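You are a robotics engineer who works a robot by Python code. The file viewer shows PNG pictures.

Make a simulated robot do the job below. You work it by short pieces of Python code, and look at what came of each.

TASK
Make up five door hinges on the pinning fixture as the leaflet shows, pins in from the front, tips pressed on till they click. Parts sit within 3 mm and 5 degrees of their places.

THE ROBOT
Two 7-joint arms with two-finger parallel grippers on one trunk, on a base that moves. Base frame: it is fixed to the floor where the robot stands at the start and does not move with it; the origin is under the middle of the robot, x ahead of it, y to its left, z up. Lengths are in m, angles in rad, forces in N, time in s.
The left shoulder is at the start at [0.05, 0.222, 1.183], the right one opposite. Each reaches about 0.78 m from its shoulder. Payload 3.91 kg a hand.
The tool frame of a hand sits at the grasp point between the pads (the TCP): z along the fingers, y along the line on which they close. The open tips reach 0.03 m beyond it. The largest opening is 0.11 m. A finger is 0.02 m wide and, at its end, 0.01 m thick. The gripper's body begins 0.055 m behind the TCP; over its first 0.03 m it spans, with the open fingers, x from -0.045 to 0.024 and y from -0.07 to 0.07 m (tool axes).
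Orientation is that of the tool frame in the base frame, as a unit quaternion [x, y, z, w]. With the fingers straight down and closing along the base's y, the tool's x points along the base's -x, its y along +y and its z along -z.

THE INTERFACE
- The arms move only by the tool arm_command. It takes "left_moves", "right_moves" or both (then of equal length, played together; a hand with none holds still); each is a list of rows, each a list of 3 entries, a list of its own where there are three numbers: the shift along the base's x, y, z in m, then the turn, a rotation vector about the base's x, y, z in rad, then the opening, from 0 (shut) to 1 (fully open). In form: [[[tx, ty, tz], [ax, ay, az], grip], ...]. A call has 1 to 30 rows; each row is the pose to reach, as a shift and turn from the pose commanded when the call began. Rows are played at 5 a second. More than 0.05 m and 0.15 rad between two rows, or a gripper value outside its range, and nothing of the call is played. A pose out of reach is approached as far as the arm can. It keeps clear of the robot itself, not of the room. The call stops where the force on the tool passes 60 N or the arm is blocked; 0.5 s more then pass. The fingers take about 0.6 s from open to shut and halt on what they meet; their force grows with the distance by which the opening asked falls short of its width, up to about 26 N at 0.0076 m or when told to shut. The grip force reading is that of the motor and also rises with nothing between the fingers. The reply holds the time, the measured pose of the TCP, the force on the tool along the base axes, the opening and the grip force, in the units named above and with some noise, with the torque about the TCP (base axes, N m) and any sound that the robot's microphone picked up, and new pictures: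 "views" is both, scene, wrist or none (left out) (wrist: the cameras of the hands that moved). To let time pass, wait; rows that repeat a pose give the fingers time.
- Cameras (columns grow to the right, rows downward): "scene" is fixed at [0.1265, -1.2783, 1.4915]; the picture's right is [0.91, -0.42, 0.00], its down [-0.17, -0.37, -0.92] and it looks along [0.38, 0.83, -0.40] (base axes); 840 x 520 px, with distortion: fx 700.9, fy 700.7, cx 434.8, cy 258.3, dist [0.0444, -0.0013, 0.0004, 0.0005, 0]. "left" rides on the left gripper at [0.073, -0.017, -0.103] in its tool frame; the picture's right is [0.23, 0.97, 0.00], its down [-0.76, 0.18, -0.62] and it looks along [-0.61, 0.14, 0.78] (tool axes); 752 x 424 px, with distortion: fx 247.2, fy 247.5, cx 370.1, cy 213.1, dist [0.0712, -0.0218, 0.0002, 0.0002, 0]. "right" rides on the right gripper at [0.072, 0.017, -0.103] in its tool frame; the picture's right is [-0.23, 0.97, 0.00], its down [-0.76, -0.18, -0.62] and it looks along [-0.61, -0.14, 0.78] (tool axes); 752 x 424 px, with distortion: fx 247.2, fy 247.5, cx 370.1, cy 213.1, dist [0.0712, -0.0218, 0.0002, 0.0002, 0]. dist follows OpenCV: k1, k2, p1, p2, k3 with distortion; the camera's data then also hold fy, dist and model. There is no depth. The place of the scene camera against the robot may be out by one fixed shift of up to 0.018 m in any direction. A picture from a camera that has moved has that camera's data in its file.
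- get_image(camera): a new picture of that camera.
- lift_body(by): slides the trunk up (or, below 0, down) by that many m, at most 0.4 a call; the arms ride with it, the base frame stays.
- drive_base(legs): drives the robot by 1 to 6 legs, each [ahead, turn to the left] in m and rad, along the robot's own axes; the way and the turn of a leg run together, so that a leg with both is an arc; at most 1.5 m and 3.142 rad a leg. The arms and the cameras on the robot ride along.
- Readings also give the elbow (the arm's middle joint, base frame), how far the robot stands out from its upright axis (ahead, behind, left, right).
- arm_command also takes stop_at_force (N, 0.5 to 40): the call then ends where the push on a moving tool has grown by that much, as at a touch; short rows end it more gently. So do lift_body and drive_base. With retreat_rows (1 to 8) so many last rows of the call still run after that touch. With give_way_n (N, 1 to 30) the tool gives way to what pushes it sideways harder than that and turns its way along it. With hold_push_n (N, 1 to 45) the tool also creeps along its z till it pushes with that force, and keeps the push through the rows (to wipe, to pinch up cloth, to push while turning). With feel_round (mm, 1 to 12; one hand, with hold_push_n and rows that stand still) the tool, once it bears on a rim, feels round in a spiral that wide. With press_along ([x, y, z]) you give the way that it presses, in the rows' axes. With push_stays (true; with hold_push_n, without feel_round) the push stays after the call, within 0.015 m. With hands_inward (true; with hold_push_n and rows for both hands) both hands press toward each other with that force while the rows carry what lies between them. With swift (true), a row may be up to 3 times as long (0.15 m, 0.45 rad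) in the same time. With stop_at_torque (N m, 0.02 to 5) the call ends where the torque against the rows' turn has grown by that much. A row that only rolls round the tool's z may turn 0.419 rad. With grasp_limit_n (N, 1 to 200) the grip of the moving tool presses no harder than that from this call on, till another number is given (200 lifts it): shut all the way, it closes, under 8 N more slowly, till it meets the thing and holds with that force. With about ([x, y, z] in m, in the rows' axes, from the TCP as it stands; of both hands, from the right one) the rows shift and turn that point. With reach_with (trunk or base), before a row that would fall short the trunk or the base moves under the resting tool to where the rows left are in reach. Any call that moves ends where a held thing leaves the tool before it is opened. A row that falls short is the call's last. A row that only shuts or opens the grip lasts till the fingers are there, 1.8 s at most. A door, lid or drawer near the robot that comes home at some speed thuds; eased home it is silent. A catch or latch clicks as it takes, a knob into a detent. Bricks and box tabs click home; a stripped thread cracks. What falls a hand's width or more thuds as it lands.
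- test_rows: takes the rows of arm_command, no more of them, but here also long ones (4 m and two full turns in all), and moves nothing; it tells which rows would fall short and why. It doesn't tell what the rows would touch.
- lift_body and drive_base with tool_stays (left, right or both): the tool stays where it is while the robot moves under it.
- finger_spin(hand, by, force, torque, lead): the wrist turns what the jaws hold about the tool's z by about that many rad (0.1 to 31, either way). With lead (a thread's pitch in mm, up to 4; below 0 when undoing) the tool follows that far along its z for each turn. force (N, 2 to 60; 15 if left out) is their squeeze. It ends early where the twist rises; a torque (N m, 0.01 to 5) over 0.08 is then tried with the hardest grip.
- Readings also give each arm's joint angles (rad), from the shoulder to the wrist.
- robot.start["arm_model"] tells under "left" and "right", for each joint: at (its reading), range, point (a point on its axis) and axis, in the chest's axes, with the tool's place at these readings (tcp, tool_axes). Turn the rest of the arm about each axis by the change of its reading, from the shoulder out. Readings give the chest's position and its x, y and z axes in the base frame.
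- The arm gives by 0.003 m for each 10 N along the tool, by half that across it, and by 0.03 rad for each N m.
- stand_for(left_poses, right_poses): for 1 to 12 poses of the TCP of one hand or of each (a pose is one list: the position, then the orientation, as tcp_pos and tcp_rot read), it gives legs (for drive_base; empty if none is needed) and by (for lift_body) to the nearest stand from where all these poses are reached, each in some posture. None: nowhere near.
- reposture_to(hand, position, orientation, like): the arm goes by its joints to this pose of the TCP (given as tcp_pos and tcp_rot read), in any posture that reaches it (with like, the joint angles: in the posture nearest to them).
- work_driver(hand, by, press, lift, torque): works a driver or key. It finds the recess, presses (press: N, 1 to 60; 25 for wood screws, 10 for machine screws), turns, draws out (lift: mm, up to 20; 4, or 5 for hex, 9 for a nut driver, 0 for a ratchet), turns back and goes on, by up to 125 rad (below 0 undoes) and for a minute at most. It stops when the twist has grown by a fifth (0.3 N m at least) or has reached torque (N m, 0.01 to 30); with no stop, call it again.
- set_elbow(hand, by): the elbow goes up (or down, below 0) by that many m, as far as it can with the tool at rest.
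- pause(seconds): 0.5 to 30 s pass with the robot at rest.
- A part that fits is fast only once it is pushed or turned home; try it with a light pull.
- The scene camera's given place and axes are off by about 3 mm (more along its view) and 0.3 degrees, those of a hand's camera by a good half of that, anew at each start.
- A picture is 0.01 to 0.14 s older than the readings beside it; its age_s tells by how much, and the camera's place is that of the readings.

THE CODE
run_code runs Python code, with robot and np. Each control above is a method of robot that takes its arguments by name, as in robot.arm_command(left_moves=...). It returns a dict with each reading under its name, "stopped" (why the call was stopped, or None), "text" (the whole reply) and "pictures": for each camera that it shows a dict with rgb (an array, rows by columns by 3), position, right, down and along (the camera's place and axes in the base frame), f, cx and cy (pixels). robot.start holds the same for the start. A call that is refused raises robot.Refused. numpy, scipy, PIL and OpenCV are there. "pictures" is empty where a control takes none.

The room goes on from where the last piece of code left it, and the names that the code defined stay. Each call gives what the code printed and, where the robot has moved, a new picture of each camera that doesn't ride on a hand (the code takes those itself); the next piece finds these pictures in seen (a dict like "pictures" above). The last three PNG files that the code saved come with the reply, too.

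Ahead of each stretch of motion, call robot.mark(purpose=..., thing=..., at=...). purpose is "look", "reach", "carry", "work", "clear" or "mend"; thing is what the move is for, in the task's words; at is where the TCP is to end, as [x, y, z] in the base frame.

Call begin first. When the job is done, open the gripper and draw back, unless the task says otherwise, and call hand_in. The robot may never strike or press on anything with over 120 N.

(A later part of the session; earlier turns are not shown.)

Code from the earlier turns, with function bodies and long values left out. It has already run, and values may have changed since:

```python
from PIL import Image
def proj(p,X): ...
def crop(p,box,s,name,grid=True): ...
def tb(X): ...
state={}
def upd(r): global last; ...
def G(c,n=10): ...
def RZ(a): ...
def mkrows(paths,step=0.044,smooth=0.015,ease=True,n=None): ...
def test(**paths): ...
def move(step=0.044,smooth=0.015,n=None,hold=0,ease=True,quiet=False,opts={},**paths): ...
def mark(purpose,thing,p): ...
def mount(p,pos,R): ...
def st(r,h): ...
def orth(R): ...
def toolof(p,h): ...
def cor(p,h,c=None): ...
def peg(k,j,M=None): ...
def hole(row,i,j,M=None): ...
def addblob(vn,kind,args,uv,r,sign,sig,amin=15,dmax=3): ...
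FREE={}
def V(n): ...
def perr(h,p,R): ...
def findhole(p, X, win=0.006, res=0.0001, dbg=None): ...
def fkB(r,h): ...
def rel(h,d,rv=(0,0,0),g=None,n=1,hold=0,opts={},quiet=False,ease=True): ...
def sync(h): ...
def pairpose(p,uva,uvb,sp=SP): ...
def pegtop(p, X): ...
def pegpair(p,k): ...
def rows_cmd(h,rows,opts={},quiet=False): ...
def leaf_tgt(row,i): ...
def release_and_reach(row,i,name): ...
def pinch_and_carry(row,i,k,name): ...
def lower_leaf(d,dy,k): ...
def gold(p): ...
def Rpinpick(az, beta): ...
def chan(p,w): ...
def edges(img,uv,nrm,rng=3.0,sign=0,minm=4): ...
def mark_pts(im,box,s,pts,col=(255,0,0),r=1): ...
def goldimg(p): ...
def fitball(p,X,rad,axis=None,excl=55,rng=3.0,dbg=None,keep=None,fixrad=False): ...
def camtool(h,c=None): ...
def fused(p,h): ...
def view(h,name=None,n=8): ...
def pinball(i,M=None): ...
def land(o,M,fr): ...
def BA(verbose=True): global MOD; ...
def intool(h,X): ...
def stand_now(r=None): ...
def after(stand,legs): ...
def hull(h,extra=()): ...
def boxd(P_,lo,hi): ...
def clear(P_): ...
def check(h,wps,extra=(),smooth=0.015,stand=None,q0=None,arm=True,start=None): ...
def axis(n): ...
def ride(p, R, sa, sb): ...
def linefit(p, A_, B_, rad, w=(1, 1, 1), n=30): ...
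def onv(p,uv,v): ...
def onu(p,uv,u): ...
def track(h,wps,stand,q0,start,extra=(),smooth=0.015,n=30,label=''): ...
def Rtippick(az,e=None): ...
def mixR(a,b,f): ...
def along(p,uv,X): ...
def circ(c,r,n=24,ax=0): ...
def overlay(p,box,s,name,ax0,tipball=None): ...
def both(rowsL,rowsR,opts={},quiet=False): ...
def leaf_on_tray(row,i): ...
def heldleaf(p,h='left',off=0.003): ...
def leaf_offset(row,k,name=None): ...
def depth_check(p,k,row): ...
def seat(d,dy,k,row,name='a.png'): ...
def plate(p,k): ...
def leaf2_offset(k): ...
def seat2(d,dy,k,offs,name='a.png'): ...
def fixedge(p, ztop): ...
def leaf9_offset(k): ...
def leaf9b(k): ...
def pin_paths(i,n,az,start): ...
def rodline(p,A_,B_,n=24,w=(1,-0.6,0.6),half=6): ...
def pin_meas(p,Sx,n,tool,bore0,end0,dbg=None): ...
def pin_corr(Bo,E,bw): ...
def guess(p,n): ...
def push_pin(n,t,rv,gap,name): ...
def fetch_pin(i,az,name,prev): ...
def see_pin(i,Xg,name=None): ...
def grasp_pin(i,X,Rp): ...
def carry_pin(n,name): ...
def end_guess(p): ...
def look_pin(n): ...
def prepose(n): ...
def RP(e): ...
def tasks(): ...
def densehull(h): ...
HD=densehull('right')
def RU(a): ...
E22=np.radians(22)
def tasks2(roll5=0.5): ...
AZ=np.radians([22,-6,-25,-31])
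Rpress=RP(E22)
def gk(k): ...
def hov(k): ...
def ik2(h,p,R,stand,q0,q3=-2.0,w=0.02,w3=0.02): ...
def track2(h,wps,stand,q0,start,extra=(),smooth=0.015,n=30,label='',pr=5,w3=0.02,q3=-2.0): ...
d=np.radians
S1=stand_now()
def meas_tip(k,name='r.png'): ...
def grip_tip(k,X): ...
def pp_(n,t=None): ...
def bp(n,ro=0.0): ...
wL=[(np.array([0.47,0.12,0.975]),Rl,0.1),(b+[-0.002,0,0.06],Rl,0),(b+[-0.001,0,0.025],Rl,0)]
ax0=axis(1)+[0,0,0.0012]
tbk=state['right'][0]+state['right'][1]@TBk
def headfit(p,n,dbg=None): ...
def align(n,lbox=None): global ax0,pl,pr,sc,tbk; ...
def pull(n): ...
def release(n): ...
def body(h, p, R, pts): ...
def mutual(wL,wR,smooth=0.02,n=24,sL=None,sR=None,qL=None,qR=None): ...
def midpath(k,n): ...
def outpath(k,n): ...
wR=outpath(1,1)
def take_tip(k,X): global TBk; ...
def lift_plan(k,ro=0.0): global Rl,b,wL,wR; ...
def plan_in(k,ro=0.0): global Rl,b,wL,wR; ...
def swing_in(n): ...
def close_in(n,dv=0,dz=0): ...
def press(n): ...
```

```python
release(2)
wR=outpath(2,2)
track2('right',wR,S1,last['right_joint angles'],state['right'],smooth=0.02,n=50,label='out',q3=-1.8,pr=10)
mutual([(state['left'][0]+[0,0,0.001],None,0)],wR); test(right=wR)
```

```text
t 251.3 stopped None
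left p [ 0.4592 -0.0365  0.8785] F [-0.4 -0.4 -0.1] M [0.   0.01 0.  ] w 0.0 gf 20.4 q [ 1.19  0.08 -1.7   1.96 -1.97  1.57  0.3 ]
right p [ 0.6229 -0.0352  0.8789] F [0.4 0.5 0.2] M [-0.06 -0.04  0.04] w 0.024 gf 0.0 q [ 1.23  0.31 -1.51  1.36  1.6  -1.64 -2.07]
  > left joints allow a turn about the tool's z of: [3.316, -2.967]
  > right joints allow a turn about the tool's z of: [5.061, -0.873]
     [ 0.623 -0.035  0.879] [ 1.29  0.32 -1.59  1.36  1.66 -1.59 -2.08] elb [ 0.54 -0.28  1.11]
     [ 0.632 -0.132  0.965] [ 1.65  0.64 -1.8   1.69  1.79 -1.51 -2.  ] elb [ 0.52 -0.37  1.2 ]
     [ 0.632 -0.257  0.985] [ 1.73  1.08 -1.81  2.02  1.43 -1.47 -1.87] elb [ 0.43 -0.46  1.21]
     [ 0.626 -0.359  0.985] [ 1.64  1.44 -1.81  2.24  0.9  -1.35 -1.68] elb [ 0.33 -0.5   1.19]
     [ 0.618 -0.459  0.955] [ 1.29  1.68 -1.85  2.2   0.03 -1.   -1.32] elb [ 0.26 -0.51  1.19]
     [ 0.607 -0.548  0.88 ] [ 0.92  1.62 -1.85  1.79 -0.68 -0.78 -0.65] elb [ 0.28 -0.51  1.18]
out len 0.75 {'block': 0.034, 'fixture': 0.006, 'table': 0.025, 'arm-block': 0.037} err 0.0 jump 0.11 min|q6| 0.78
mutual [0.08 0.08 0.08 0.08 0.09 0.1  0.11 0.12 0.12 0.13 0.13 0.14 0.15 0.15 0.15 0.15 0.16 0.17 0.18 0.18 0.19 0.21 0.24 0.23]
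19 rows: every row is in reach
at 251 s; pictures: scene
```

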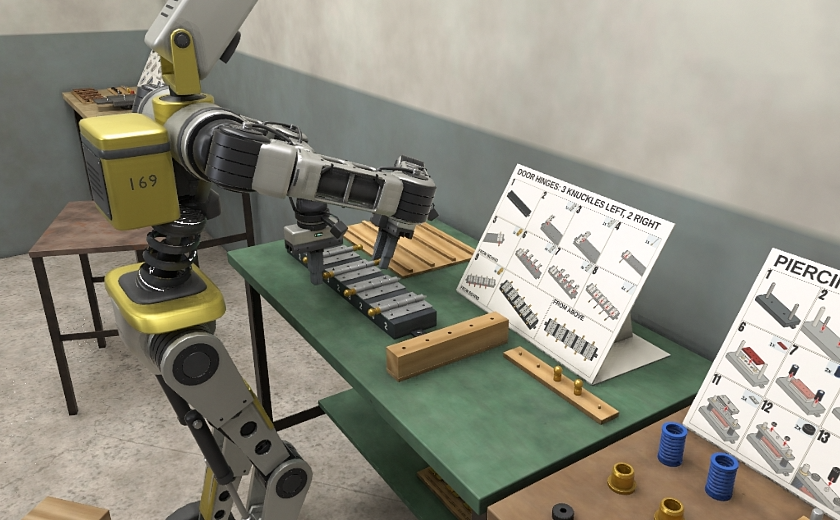

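```python
AZ[2]=d(-18); AZ[3]=d(-27); RK=[Rtippick(a,E22) for a in AZ]
wR=outpath(2,2)
track2('right',wR+[(gk(2),RK[2],.22)],S1,last['right_joint angles'],state['right'],smooth=0.02,n=50,label='out',q3=-1.9,pr=0)
mark('reach','tip for hinge 4',gk(2))
move(right=wR,smooth=0.02); sync('right'); X=meas_tip(2)
```

```text
out len 0.8 {'leaflet': 0.032, 'block': 0.046, 'fixture': 0.006, 'table': 0.012, 'arm-block': 0.046, 'arm-table': 0.044} err 0.0 jump 0.13 min|q6| 0.65
t 255.6 stopped None
right p [ 0.6042 -0.5524  0.8821] F [ 0.  -0.9 -0.2] M [ 0.02 -0.01 -0.01] w 0.024 gf 0.1 q [ 0.91  1.66 -1.85  1.74 -0.91 -0.66 -0.48]
  > right joints allow a turn about the tool's z of: [3.491, -2.443]
tip 2 [ 0.6528 -0.5694  0.849 ] res 0.09 dist by size 0.175057337443358 0.18365991225281159 in tool [-0.0112  0.0015  0.0594]
at 256 s; pictures: scene, r.png
```

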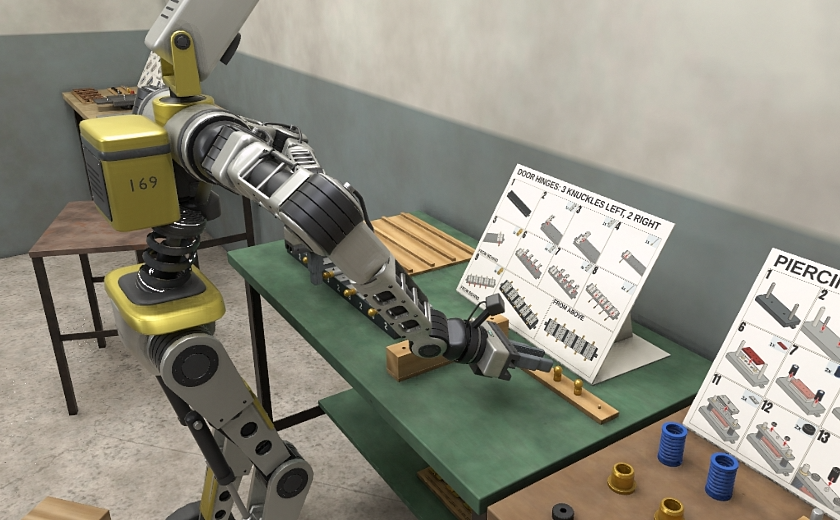

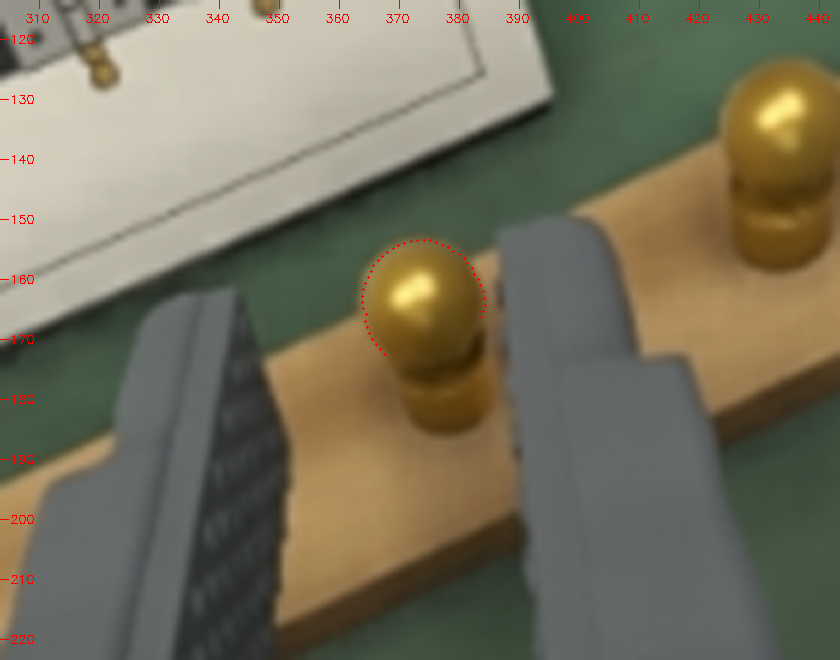

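```python
take_tip(2,X)
```

```text
t 256.8 stopped None
right p [ 0.6349 -0.5661  0.8532] F [-0.3  0.9  0.8] M [-0.03  0.01 -0.01] w 0.024 gf 0.1 q [ 0.9   1.52 -1.84  1.57 -0.94 -0.65 -0.41]
  > right joints allow a turn about the tool's z of: [3.316, -2.618]
tip 2 [ 0.6534 -0.5706  0.849 ] res 0.11 dist by size 0.13389223330629163 0.14216785873555515 in tool [ 0.0032 -0.0001  0.0196]
t 258.0 stopped None
right p [ 0.635  -0.566   0.8532] F [-0.8 -0.5 -0.3] M [0.01 0.01 0.  ] w 0.0127 gf 25.8 q [ 0.9   1.52 -1.84  1.57 -0.93 -0.65 -0.41]
  > right joints allow a turn about the tool's z of: [3.316, -2.618]
tip 2 [ 0.654  -0.5704  0.849 ] res 0.18 dist by size 0.1391042021016833 0.14246074453512275 in tool [ 0.0034 -0.0004  0.02  ]
TBk [0.0033 0.     0.0198]
at 258 s; pictures: scene, r0.png, r.png
```

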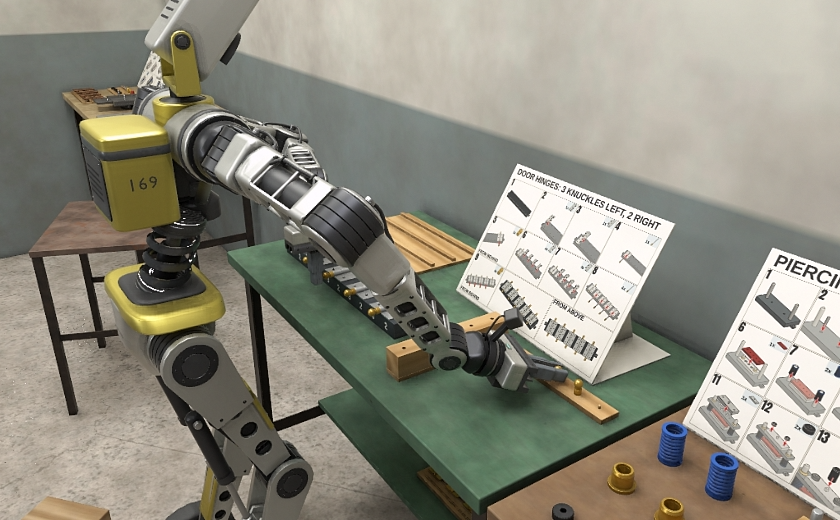

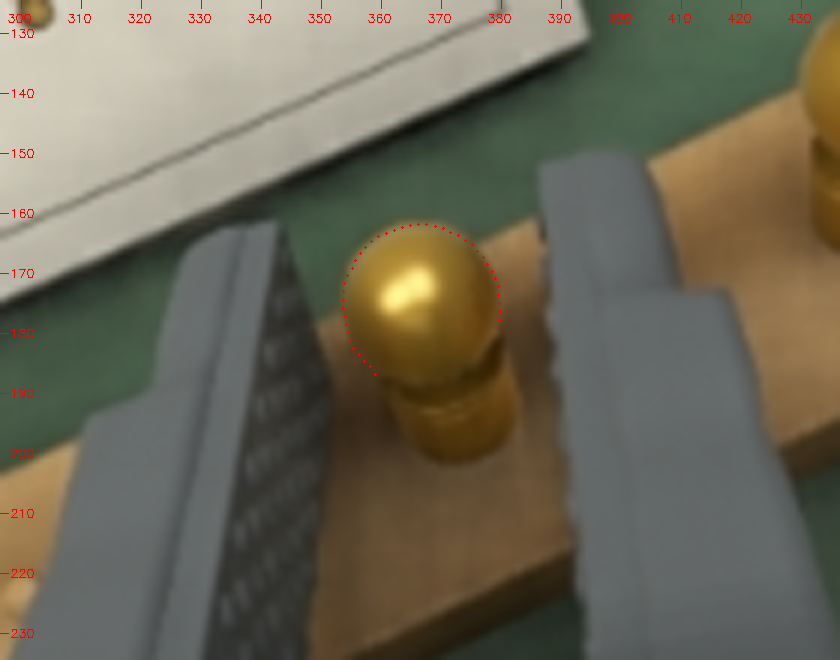

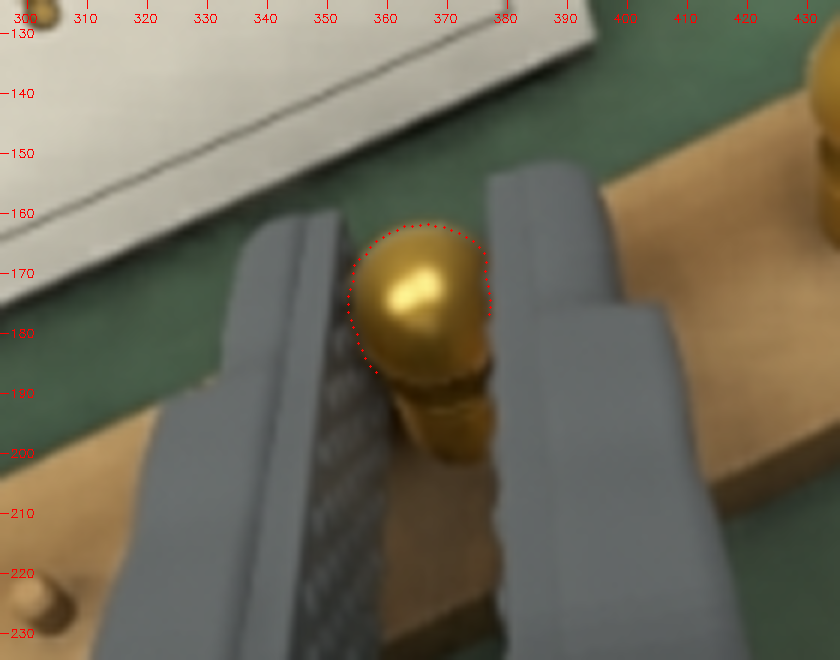

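```python
lift_plan(2)
```

```text
t 259.6 stopped None
right p [ 0.6332 -0.5663  0.8849] F [-0.2  0.  -0.1] M [0.03 0.01 0.01] w 0.0127 gf 26.5 q [ 0.93  1.61 -1.79  1.66 -0.87 -0.58 -0.51]
  > right joints allow a turn about the tool's z of: [3.491, -2.443]
in len 0.69 {'leaflet': 0.03, 'block': 0.047, 'fixture': 0.025, 'table': 0.043, 'arm-block': 0.06} err 0.0 jump 0.15 min|q6| 0.59
     [ 0.46  -0.036  0.879] [ 1.19  0.08 -1.7   1.96 -1.97  1.57  0.3 ] elb [0.53 0.24 1.08]
     [ 0.458 -0.135  0.879] [ 1.18 -0.25 -1.69  1.59 -1.95  1.56  0.27] elb [0.52 0.15 1.08]
left len 0.1 {'fixture': 0.014, 'table': 0.027} err 0.0 jump 0.05 min|q6| 1.56
mutual [0.23 0.23 0.22 0.19 0.16 0.16 0.15 0.14 0.13 0.12 0.12 0.12 0.12 0.12 0.12 0.12 0.12 0.12 0.11 0.1  0.08 0.06 0.05 0.04]
18 rows: every row is in reach
at 260 s; pictures: scene
```

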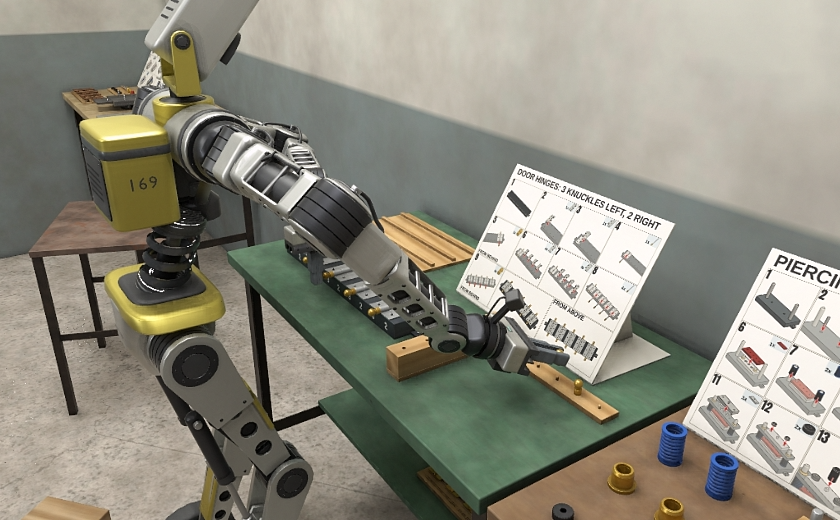

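```python
plan_in(2,0.35)
wRf=wR[:-1]+[(pp_(3)+[0.0015,0.001,0],Rpress,0)]
track2('right',wRf,S1,last['right_joint angles'],state['right'],smooth=0.02,n=40,label='in',q3=-1.6,pr=13); mutual(wL,wRf)
```

```text
in len 0.69 {'leaflet': 0.03, 'block': 0.047, 'fixture': 0.025, 'table': 0.043, 'arm-block': 0.06} err 0.0 jump 0.15 min|q6| 0.59
     [ 0.46  -0.036  0.879] [ 1.19  0.08 -1.7   1.96 -1.97  1.57  0.3 ] elb [0.53 0.24 1.08]
     [ 0.458 -0.128  0.877] [ 1.12 -0.01 -1.68  1.85 -2.13  1.26  0.29] elb [0.52 0.22 1.06]
left len 0.12 {'fixture': 0.014, 'table': 0.024} err 0.0 jump 0.04 min|q6| 1.26
mutual [0.23 0.24 0.23 0.19 0.17 0.16 0.16 0.16 0.15 0.15 0.15 0.15 0.14 0.14 0.13 0.13 0.13 0.12 0.12 0.12 0.11 0.1  0.1  0.09]
18 rows: every row is in reach
     [ 0.634 -0.565  0.885] [ 0.86  1.6  -1.73  1.64 -0.88 -0.59 -0.49] elb [ 0.28 -0.51  1.18]
     [ 0.623 -0.398  0.976] [ 1.25  1.57 -1.54  2.27  0.61 -1.23 -1.61] elb [ 0.29 -0.51  1.18]
     [ 0.633 -0.281  0.985] [ 1.55  1.13 -1.59  1.96  1.44 -1.56 -2.03] elb [ 0.42 -0.47  1.18]
     [ 0.638 -0.134  0.88 ] [ 1.32  0.56 -1.62  1.42  1.68 -1.6  -2.25] elb [ 0.52 -0.35  1.12]
in len 0.72 {'leaflet': 0.025, 'block': 0.047, 'fixture': 0.021, 'table': 0.027, 'arm-block': 0.06} err 0.0 jump 0.15 min|q6| 0.59
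mutual [0.23 0.24 0.22 0.19 0.17 0.16 0.16 0.15 0.15 0.15 0.15 0.15 0.14 0.14 0.13 0.13 0.13 0.12 0.12 0.12 0.1  0.1  0.1  0.09]
at 260 s; pictures: scene
```

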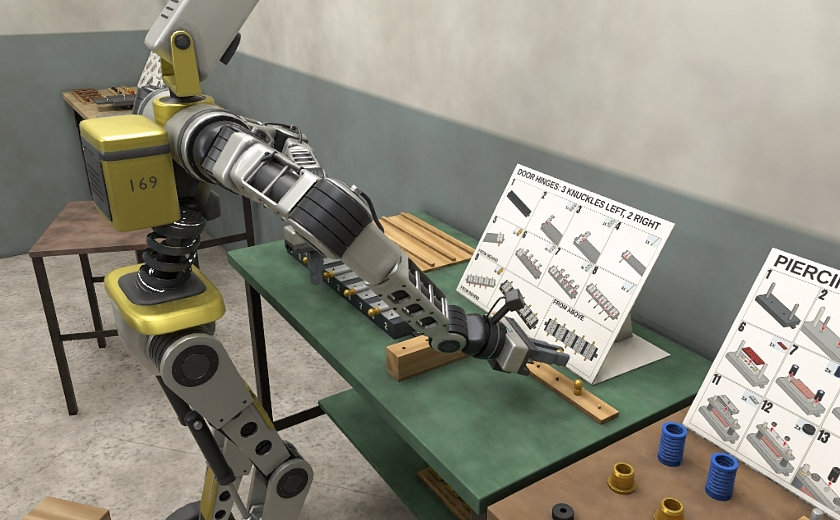

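```python
swing_in(3)
```

```text
t 263.6 stopped None
left p [ 0.4581 -0.1273  0.8759] F [-0.4  0.5  0.6] M [-0.03 -0.02  0.03] w 0.0 gf 20.6 q [ 1.09  0.   -1.65  1.86 -2.15  1.3   0.28]
right p [ 0.6394 -0.1329  0.8818] F [ 0.6  0.5 -0.2] M [ 0.    0.   -0.03] w 0.0127 gf 26.0 q [ 1.2   0.55 -1.42  1.43  1.56 -1.71 -2.24]
  > left joints allow a turn about the tool's z of: [3.665, -2.967]
  > right joints allow a turn about the tool's z of: [5.236, -0.698]
ball-axis [0.0879 0.0025 0.0012] rot err [ 0.15 -0.23  0.3 ] left [ 0.4577 -0.1273  0.8764]
at 264 s; pictures: scene, r.png, l.png, s.png
```

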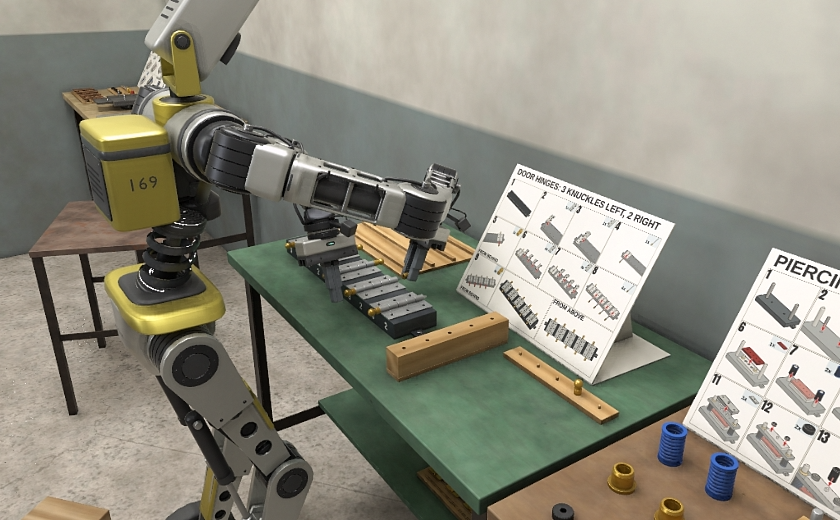

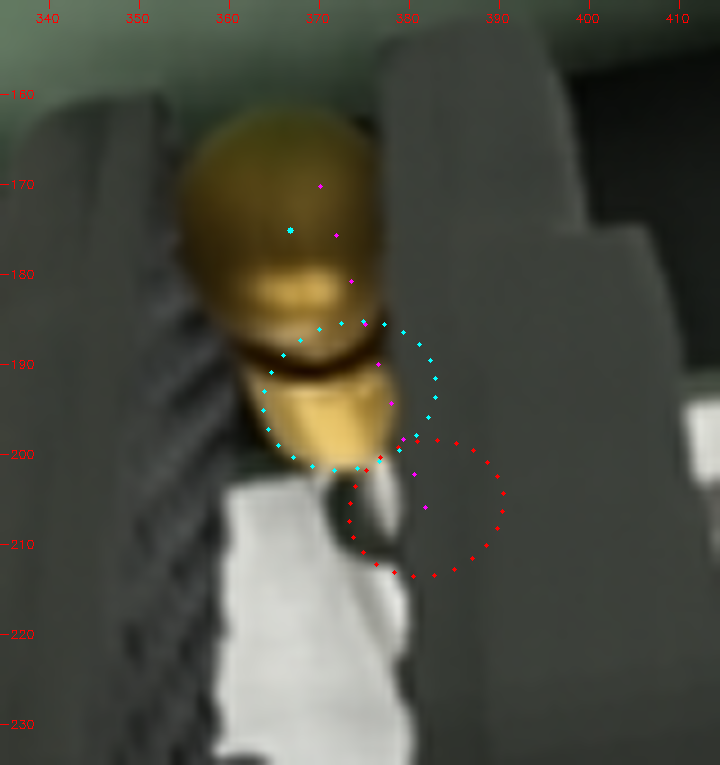

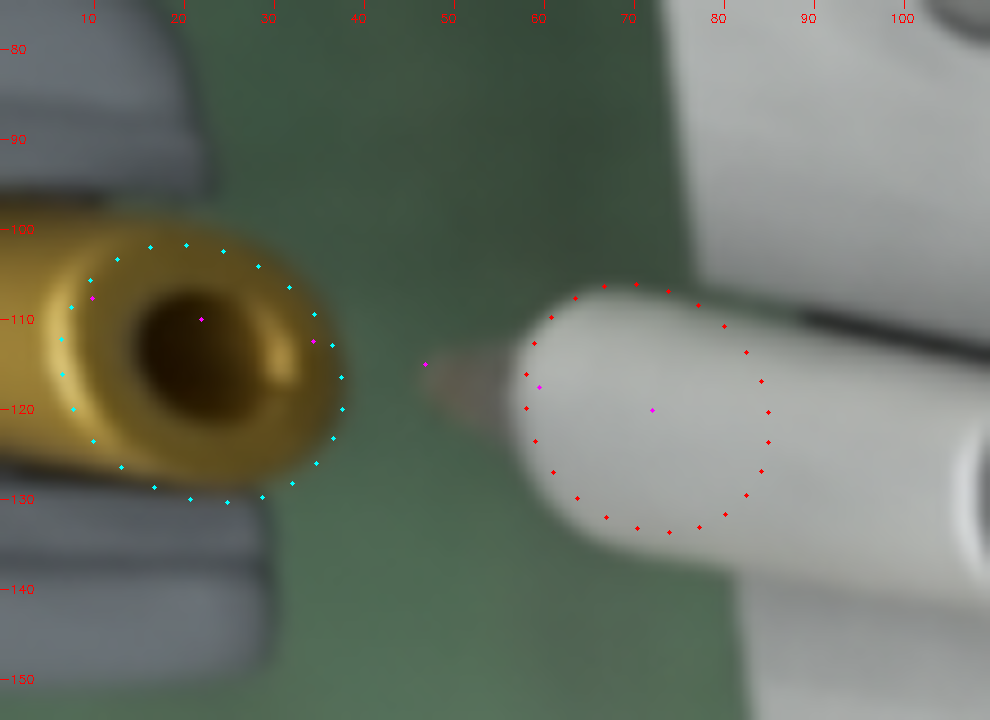

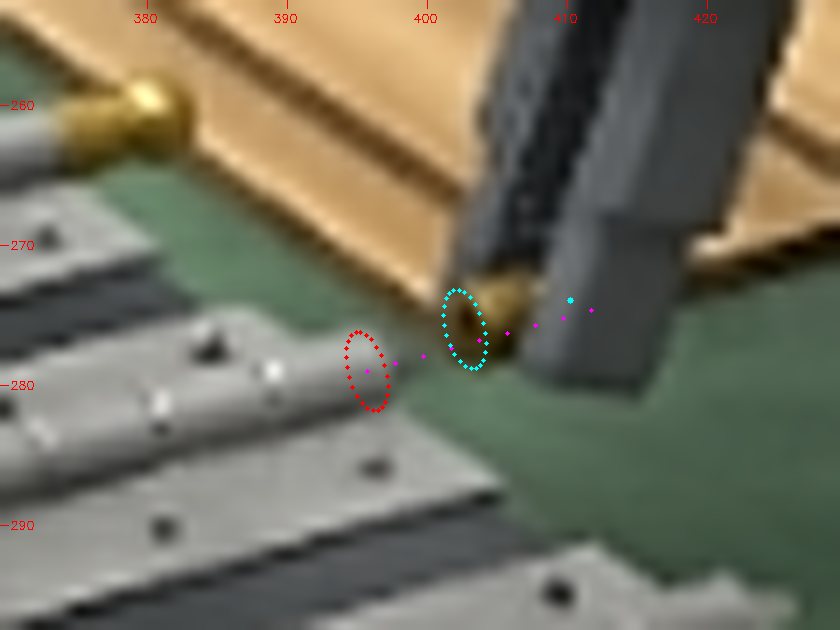

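```python
close_in(3,-0.0011,-0.0009)
```

```text
t 264.8 stopped None
left p [ 0.4654 -0.128   0.8769] F [-3.1 -0.8  0.6] M [-0.03  0.08 -0.01] w 0.0 gf 20.2 q [ 1.09  0.01 -1.64  1.84 -2.13  1.29  0.25]
right p [ 0.6279 -0.1356  0.8808] F [ 0.4 -0.1 -0.7] M [ 0.   -0.05 -0.04] w 0.0127 gf 25.9 q [ 1.18  0.58 -1.42  1.49  1.56 -1.7  -2.21]
  > left joints allow a turn about the tool's z of: [3.665, -3.142]
  > right joints allow a turn about the tool's z of: [5.236, -0.698]
ball-axis [0.0762 0.0002 0.0002] rot err [ 0.1  -0.35  0.3 ] left [ 0.4653 -0.1279  0.8768]
at 265 s; pictures: scene, r.png, l.png, s.png
```

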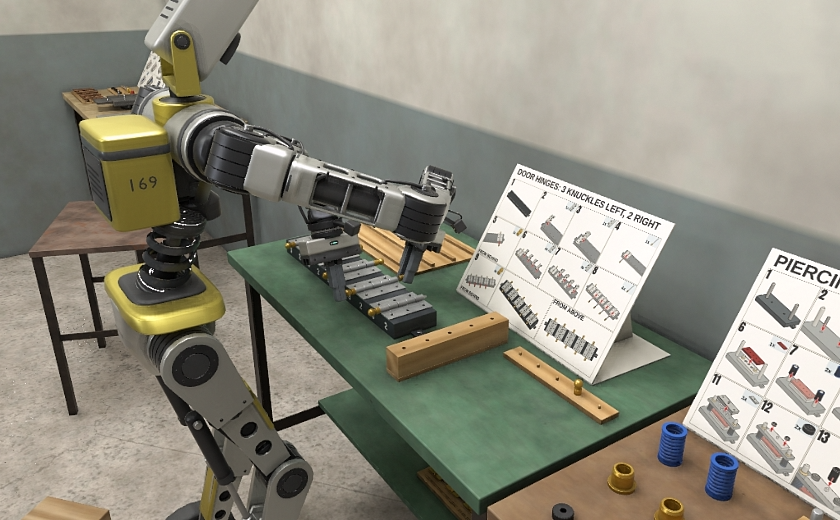

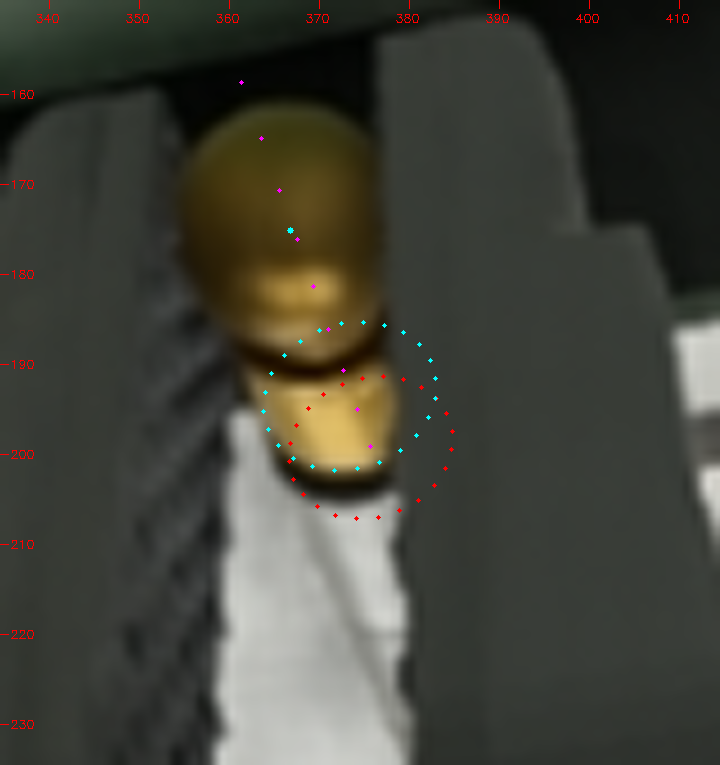

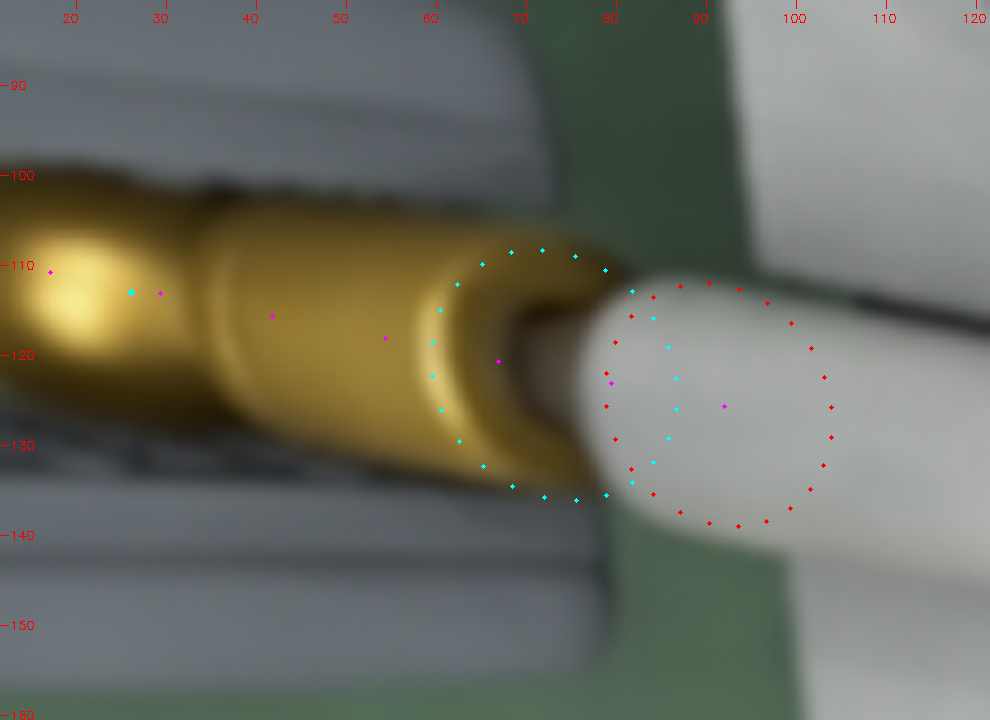

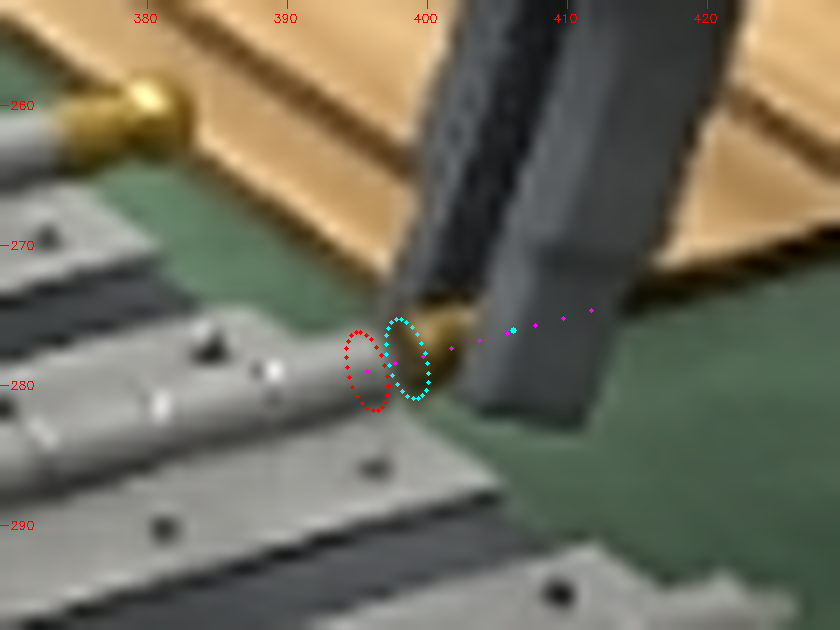

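```python
print(press(3))
```

```text
t 266.7 stopped stopped in row 7 (right hand): the force on the tool changed by as much as was asked; the commanded pose now lies on the row's line, as far along as the tool got
right p [ 0.6208 -0.1346  0.8809] F [ 0.2 -0.4 -0.8] M [ 0.02 -0.02  0.02] w 0.0127 gf 26.0 q [ 1.18  0.6  -1.42  1.52  1.56 -1.7  -2.19]
  > right joints allow a turn about the tool's z of: [5.061, -0.698]
  > heard: snap
  > stopped in row 7 (right hand): the force on the tool changed by as much as was asked; the commanded pose now lies on the row's line, as far along as the tool got
left F [-0.6  0.1 -0.6]
t 267.8 stopped None
right p [ 0.6225 -0.1351  0.878 ] F [-4.6  0.1 -1.7] M [0.   0.   0.03] w 0.0127 gf 26.5 q [ 1.18  0.59 -1.42  1.5   1.56 -1.71 -2.2 ]
  > right joints allow a turn about the tool's z of: [5.061, -0.698]
moved [ 0.0018  0.0001 -0.0015]
True
at 268 s; pictures: scene, l.png
```

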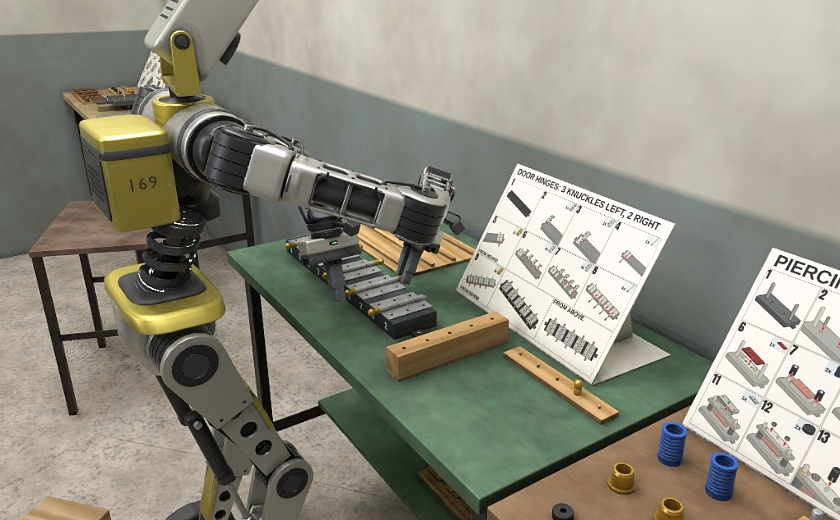

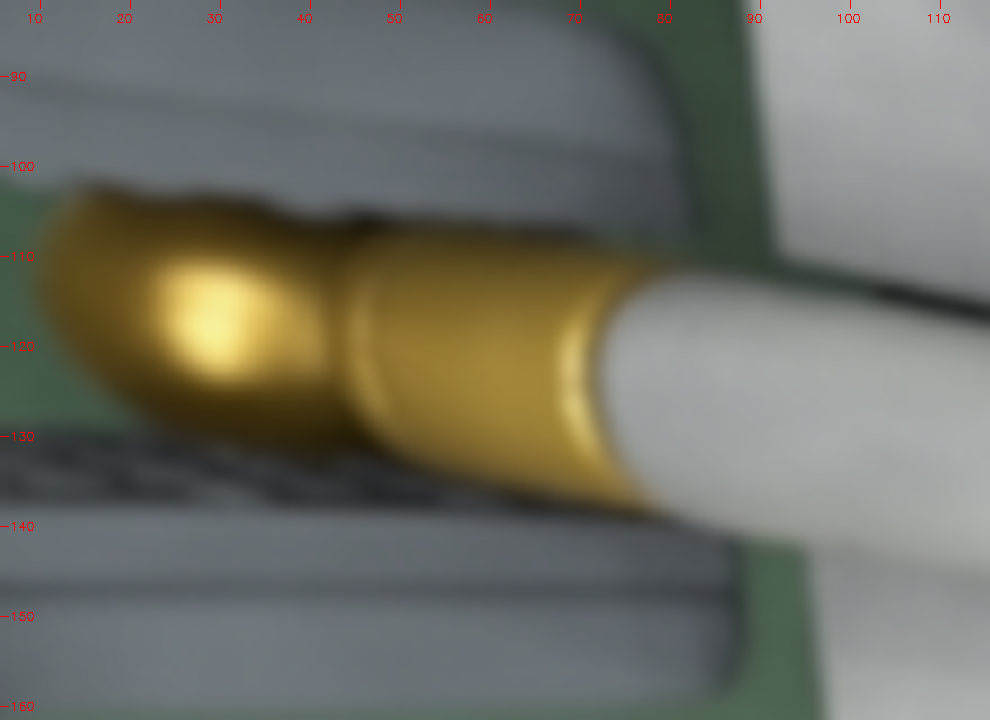

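```python
release(3)
sc=cor(G('scene'),'scene'); p,R=state['right']
box=(425,185,505,255); im=crop(sc,box,12,None)
cam=np.array([(x,.017+y,z) for x,z in((.099,-.113),(.08,-.093),(.083,-.13)) for y in(-.018,.018)])
mark_pts(im,box,12,proj(sc,p+cam@R.T),(255,0,0),3); mark_pts(im,box,12,proj(sc,[p+R@[0.072,0.017,-0.103]]),(0,255,255),3)
Image.fromarray(im).save('s.png')
a_=np.array([np.sin(-0.0436),-np.cos(-0.0436),0]); n_=np.array([np.cos(-0.0436),np.sin(-0.0436),0]); up_=n_*.5025+np.array([0,0,.8646]); L0=np.array([0.713,-0.189,0.823])
LC=np.array([L0,L0+a_*.418,L0+a_*.418+up_*.3,L0+up_*.3])
box=(440,150,700,400); im=crop(sc,box,4,None); mark_pts(im,box,4,proj(sc,LC),(255,0,0),3); Image.fromarray(im).save('s2.png')
for e,tb_ in ((22,(0.003,0,0.0195)),(19,(0.0,0,0.022)),(17,(-0.003,0,0.022))):
    Rp=RP(d(e)); t=np.array(tb_); Rk=Rtippick(d(-27),d(e))
    print(e,[round(clear(axis(4)+[x,0,0.0012]-Rp@t+HD@Rp.T)['leaflet'],4) for x in (0.087,0.084,0.07)],{k:round(v,3) for k,v in clear(FREE['tip3']-Rk@t+HD@Rk.T).items()})
```

```text
t 268.6 stopped None
left p [ 0.4602 -0.1294  0.8765] F [-0.3  1.3 -0.7] M [ 0.03 -0.01 -0.01] w 0.0 gf 20.7 q [ 1.09  0.   -1.65  1.85 -2.14  1.29  0.26]
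right p [ 0.6224 -0.1356  0.8797] F [-1.2 -0.4  0.2] M [0.   0.02 0.  ] w 0.0238 gf 0.0 q [ 1.18  0.59 -1.42  1.52  1.56 -1.71 -2.2 ]
  > left joints allow a turn about the tool's z of: [3.665, -3.142]
  > right joints allow a turn about the tool's z of: [5.061, -0.698]
22 [np.float64(0.0057), np.float64(0.0083), np.float64(0.0204)] {'leaflet': np.float64(0.027), 'block': np.float64(0.061), 'fixture': np.float64(0.184), 'table': np.float64(0.011), 'pins': 1}
19 [np.float64(0.0109), np.float64(0.0135), np.float64(0.0256)] {'leaflet': np.float64(0.029), 'block': np.float64(0.053), 'fixture': np.float64(0.18), 'table': np.float64(0.013), 'pins': 1}
17 [np.float64(0.0133), np.float64(0.0159), np.float64(0.028)] {'leaflet': np.float64(0.03), 'block': np.float64(0.048), 'fixture': np.float64(0.178), 'table': np.float64(0.013), 'pins': 1}
at 269 s; pictures: scene, s.png, s2.png
```

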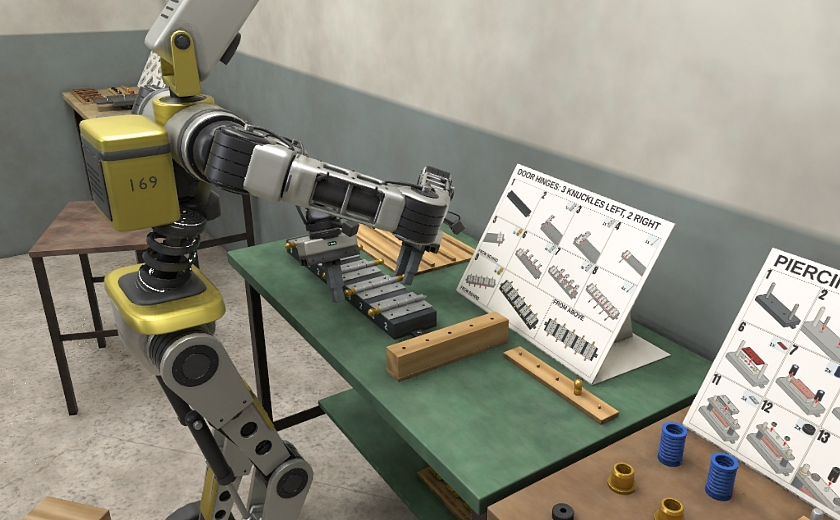

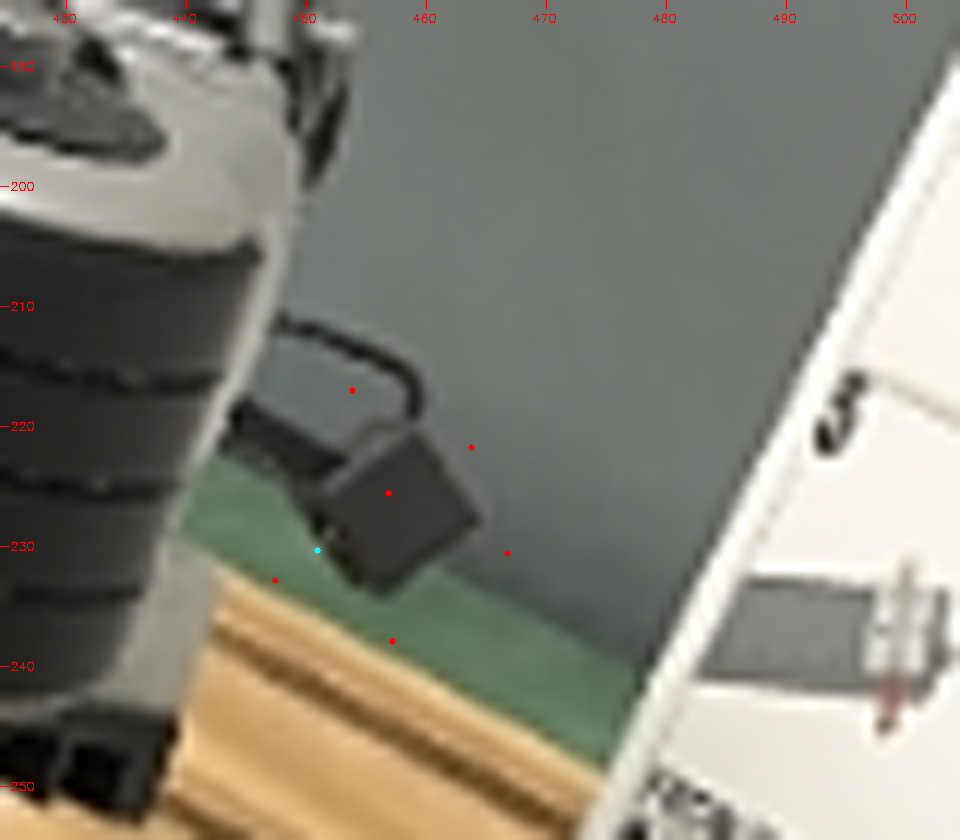

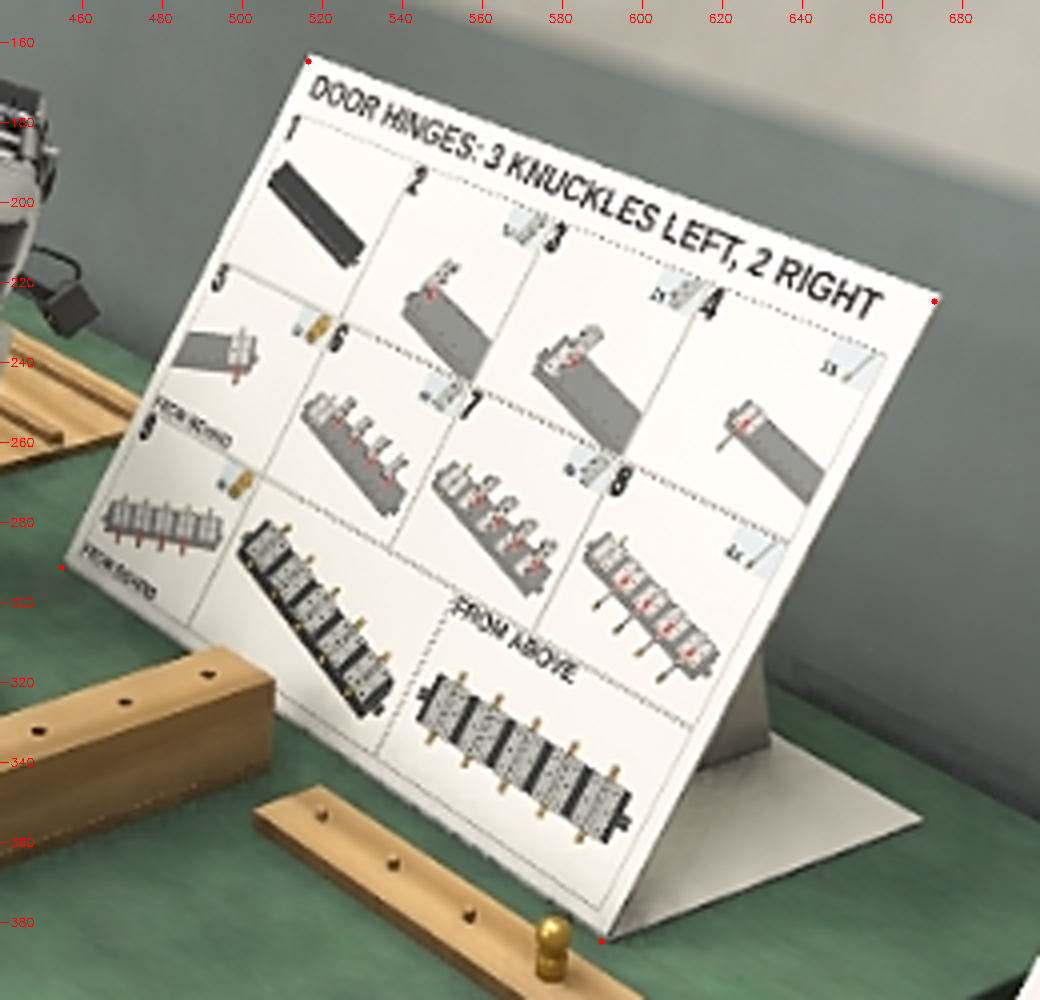

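```python
E5=d(19); TB=np.array([0.0012,0,0.022]); RK[3]=Rtippick(d(-25),E5)
wR=outpath(3,3)
wR[0]=(state['right'][0]+[0.003,0,0.058],Rpress,0.22)
track2('right',wR+[(gk(3),RK[3],.22)],S1,last['right_joint angles'],state['right'],smooth=0.02,n=60,label='out',q3=-1.7,pr=12)
mutual([(state['left'][0]+[0,0,0.001],None,0)],wR); test(right=wR)
```

```text
[ 0.622 -0.134  0.88 ] [ 1.23  0.6  -1.51  1.51  1.61 -1.65 -2.2 ] elb [ 0.51 -0.35  1.1 ]
     [ 0.633 -0.231  0.976] [ 1.6   0.94 -1.7   1.8   1.66 -1.59 -2.12] elb [ 0.46 -0.43  1.19]
     [ 0.63  -0.315  0.985] [ 1.62  1.27 -1.71  2.1   1.25 -1.45 -1.89] elb [ 0.38 -0.49  1.19]
     [ 0.623 -0.398  0.977] [ 1.45  1.57 -1.72  2.26  0.64 -1.23 -1.63] elb [ 0.3  -0.51  1.18]
     [ 0.613 -0.519  0.939] [ 1.02  1.71 -1.76  2.03 -0.35 -0.86 -0.99] elb [ 0.25 -0.51  1.2 ]
     [ 0.634 -0.609  0.855] [ 0.75  1.48 -1.71  1.43 -0.9  -0.69 -0.35] elb [ 0.3  -0.5   1.15]
out len 0.77 {'leaflet': 0.03, 'fixture': 0.005, 'table': 0.012, 'arm-table': 0.035} err 0.0 jump 0.09 min|q6| 0.69
mutual [0.07 0.08 0.08 0.08 0.1  0.11 0.11 0.11 0.11 0.12 0.12 0.12 0.12 0.12 0.12 0.12 0.13 0.14 0.14 0.15 0.18 0.21 0.23 0.23]
19 rows: every row is in reach
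at 269 s; pictures: scene
```

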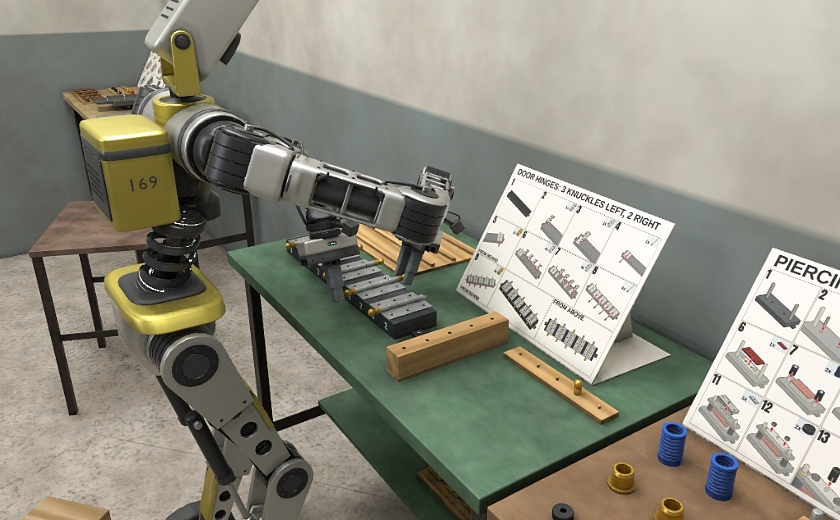

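```python
mark('reach','tip for hinge 5',gk(3))
move(right=wR,smooth=0.02); sync('right'); X=meas_tip(3)
Rpress=RP(E5)
```

```text
t 272.8 stopped None
right p [ 0.6055 -0.5939  0.879 ] F [-0.4 -0.1 -1.1] M [-0.05  0.03  0.  ] w 0.0238 gf 0.0 q [ 0.83  1.62 -1.78  1.65 -0.86 -0.73 -0.43]
  > right joints allow a turn about the tool's z of: [3.316, -2.443]
tip 3 [ 0.6537 -0.6183  0.849 ] res 0.09 dist by size 0.17770292932596946 0.18516146094875408 in tool [-0.0114  0.0017  0.061 ]
at 273 s; pictures: scene, r.png
```

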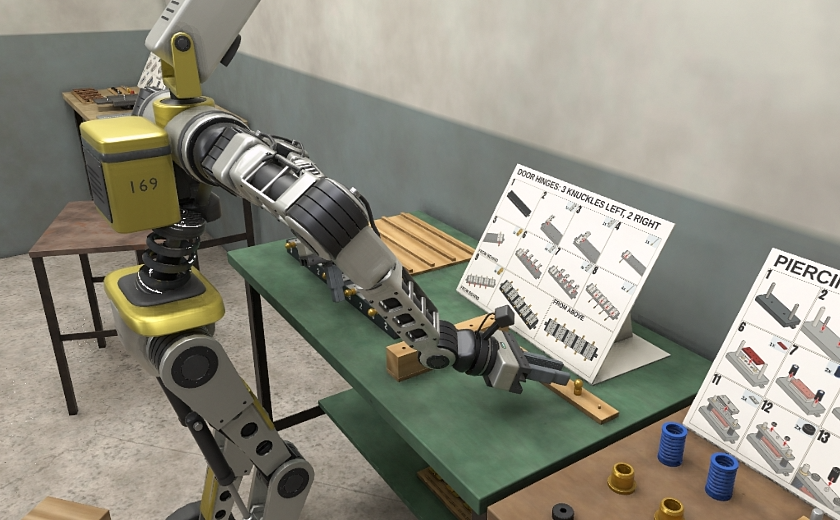

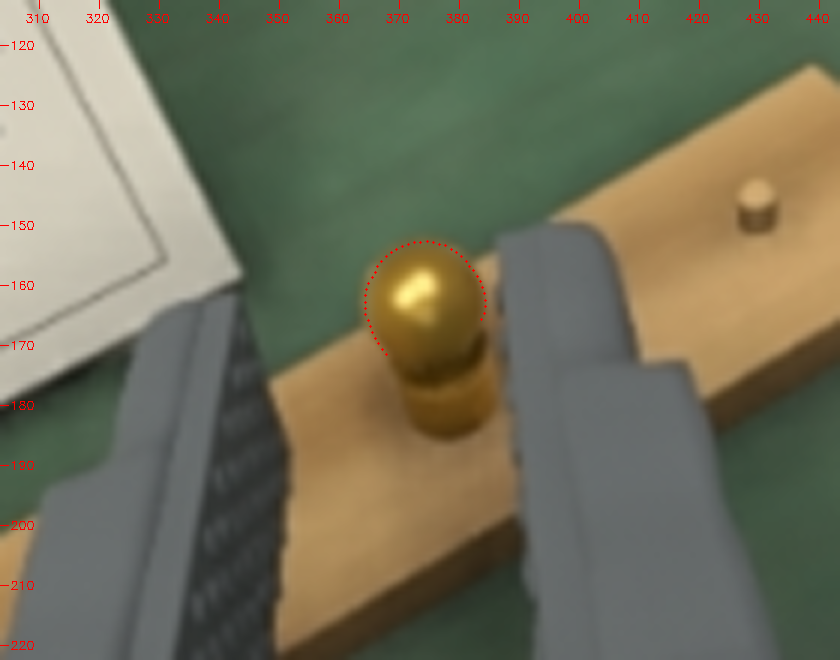

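```python
take_tip(3,X)
```

```text
t 274.0 stopped None
right p [ 0.6318 -0.6114  0.8547] F [ 1.1 -0.8  0.2] M [0.02 0.03 0.  ] w 0.0238 gf 0.0 q [ 0.88  1.48 -1.85  1.44 -0.9  -0.7  -0.33]
  > right joints allow a turn about the tool's z of: [3.316, -2.618]
tip 3 [ 0.6528 -0.6178  0.849 ] res 0.08 dist by size 0.13680272288721576 0.14531029437285836 in tool [ 0.0017 -0.0023  0.0221]
t 274.8 stopped None
right p [ 0.634  -0.6093  0.8563] F [0.5 0.8 0.4] M [-0.01 -0.03 -0.02] w 0.013 gf 25.4 q [ 0.88  1.48 -1.85  1.44 -0.89 -0.7  -0.35]
  > right joints allow a turn about the tool's z of: [3.316, -2.618]
tip 3 [ 0.6554 -0.6178  0.849 ] res 0.19 dist by size 0.13843905836778464 0.1472227089601473 in tool [ 0.0009 -0.0004  0.0241]
TBk [0.0013 0.     0.0231]
at 275 s; pictures: scene, r0.png, r.png
```

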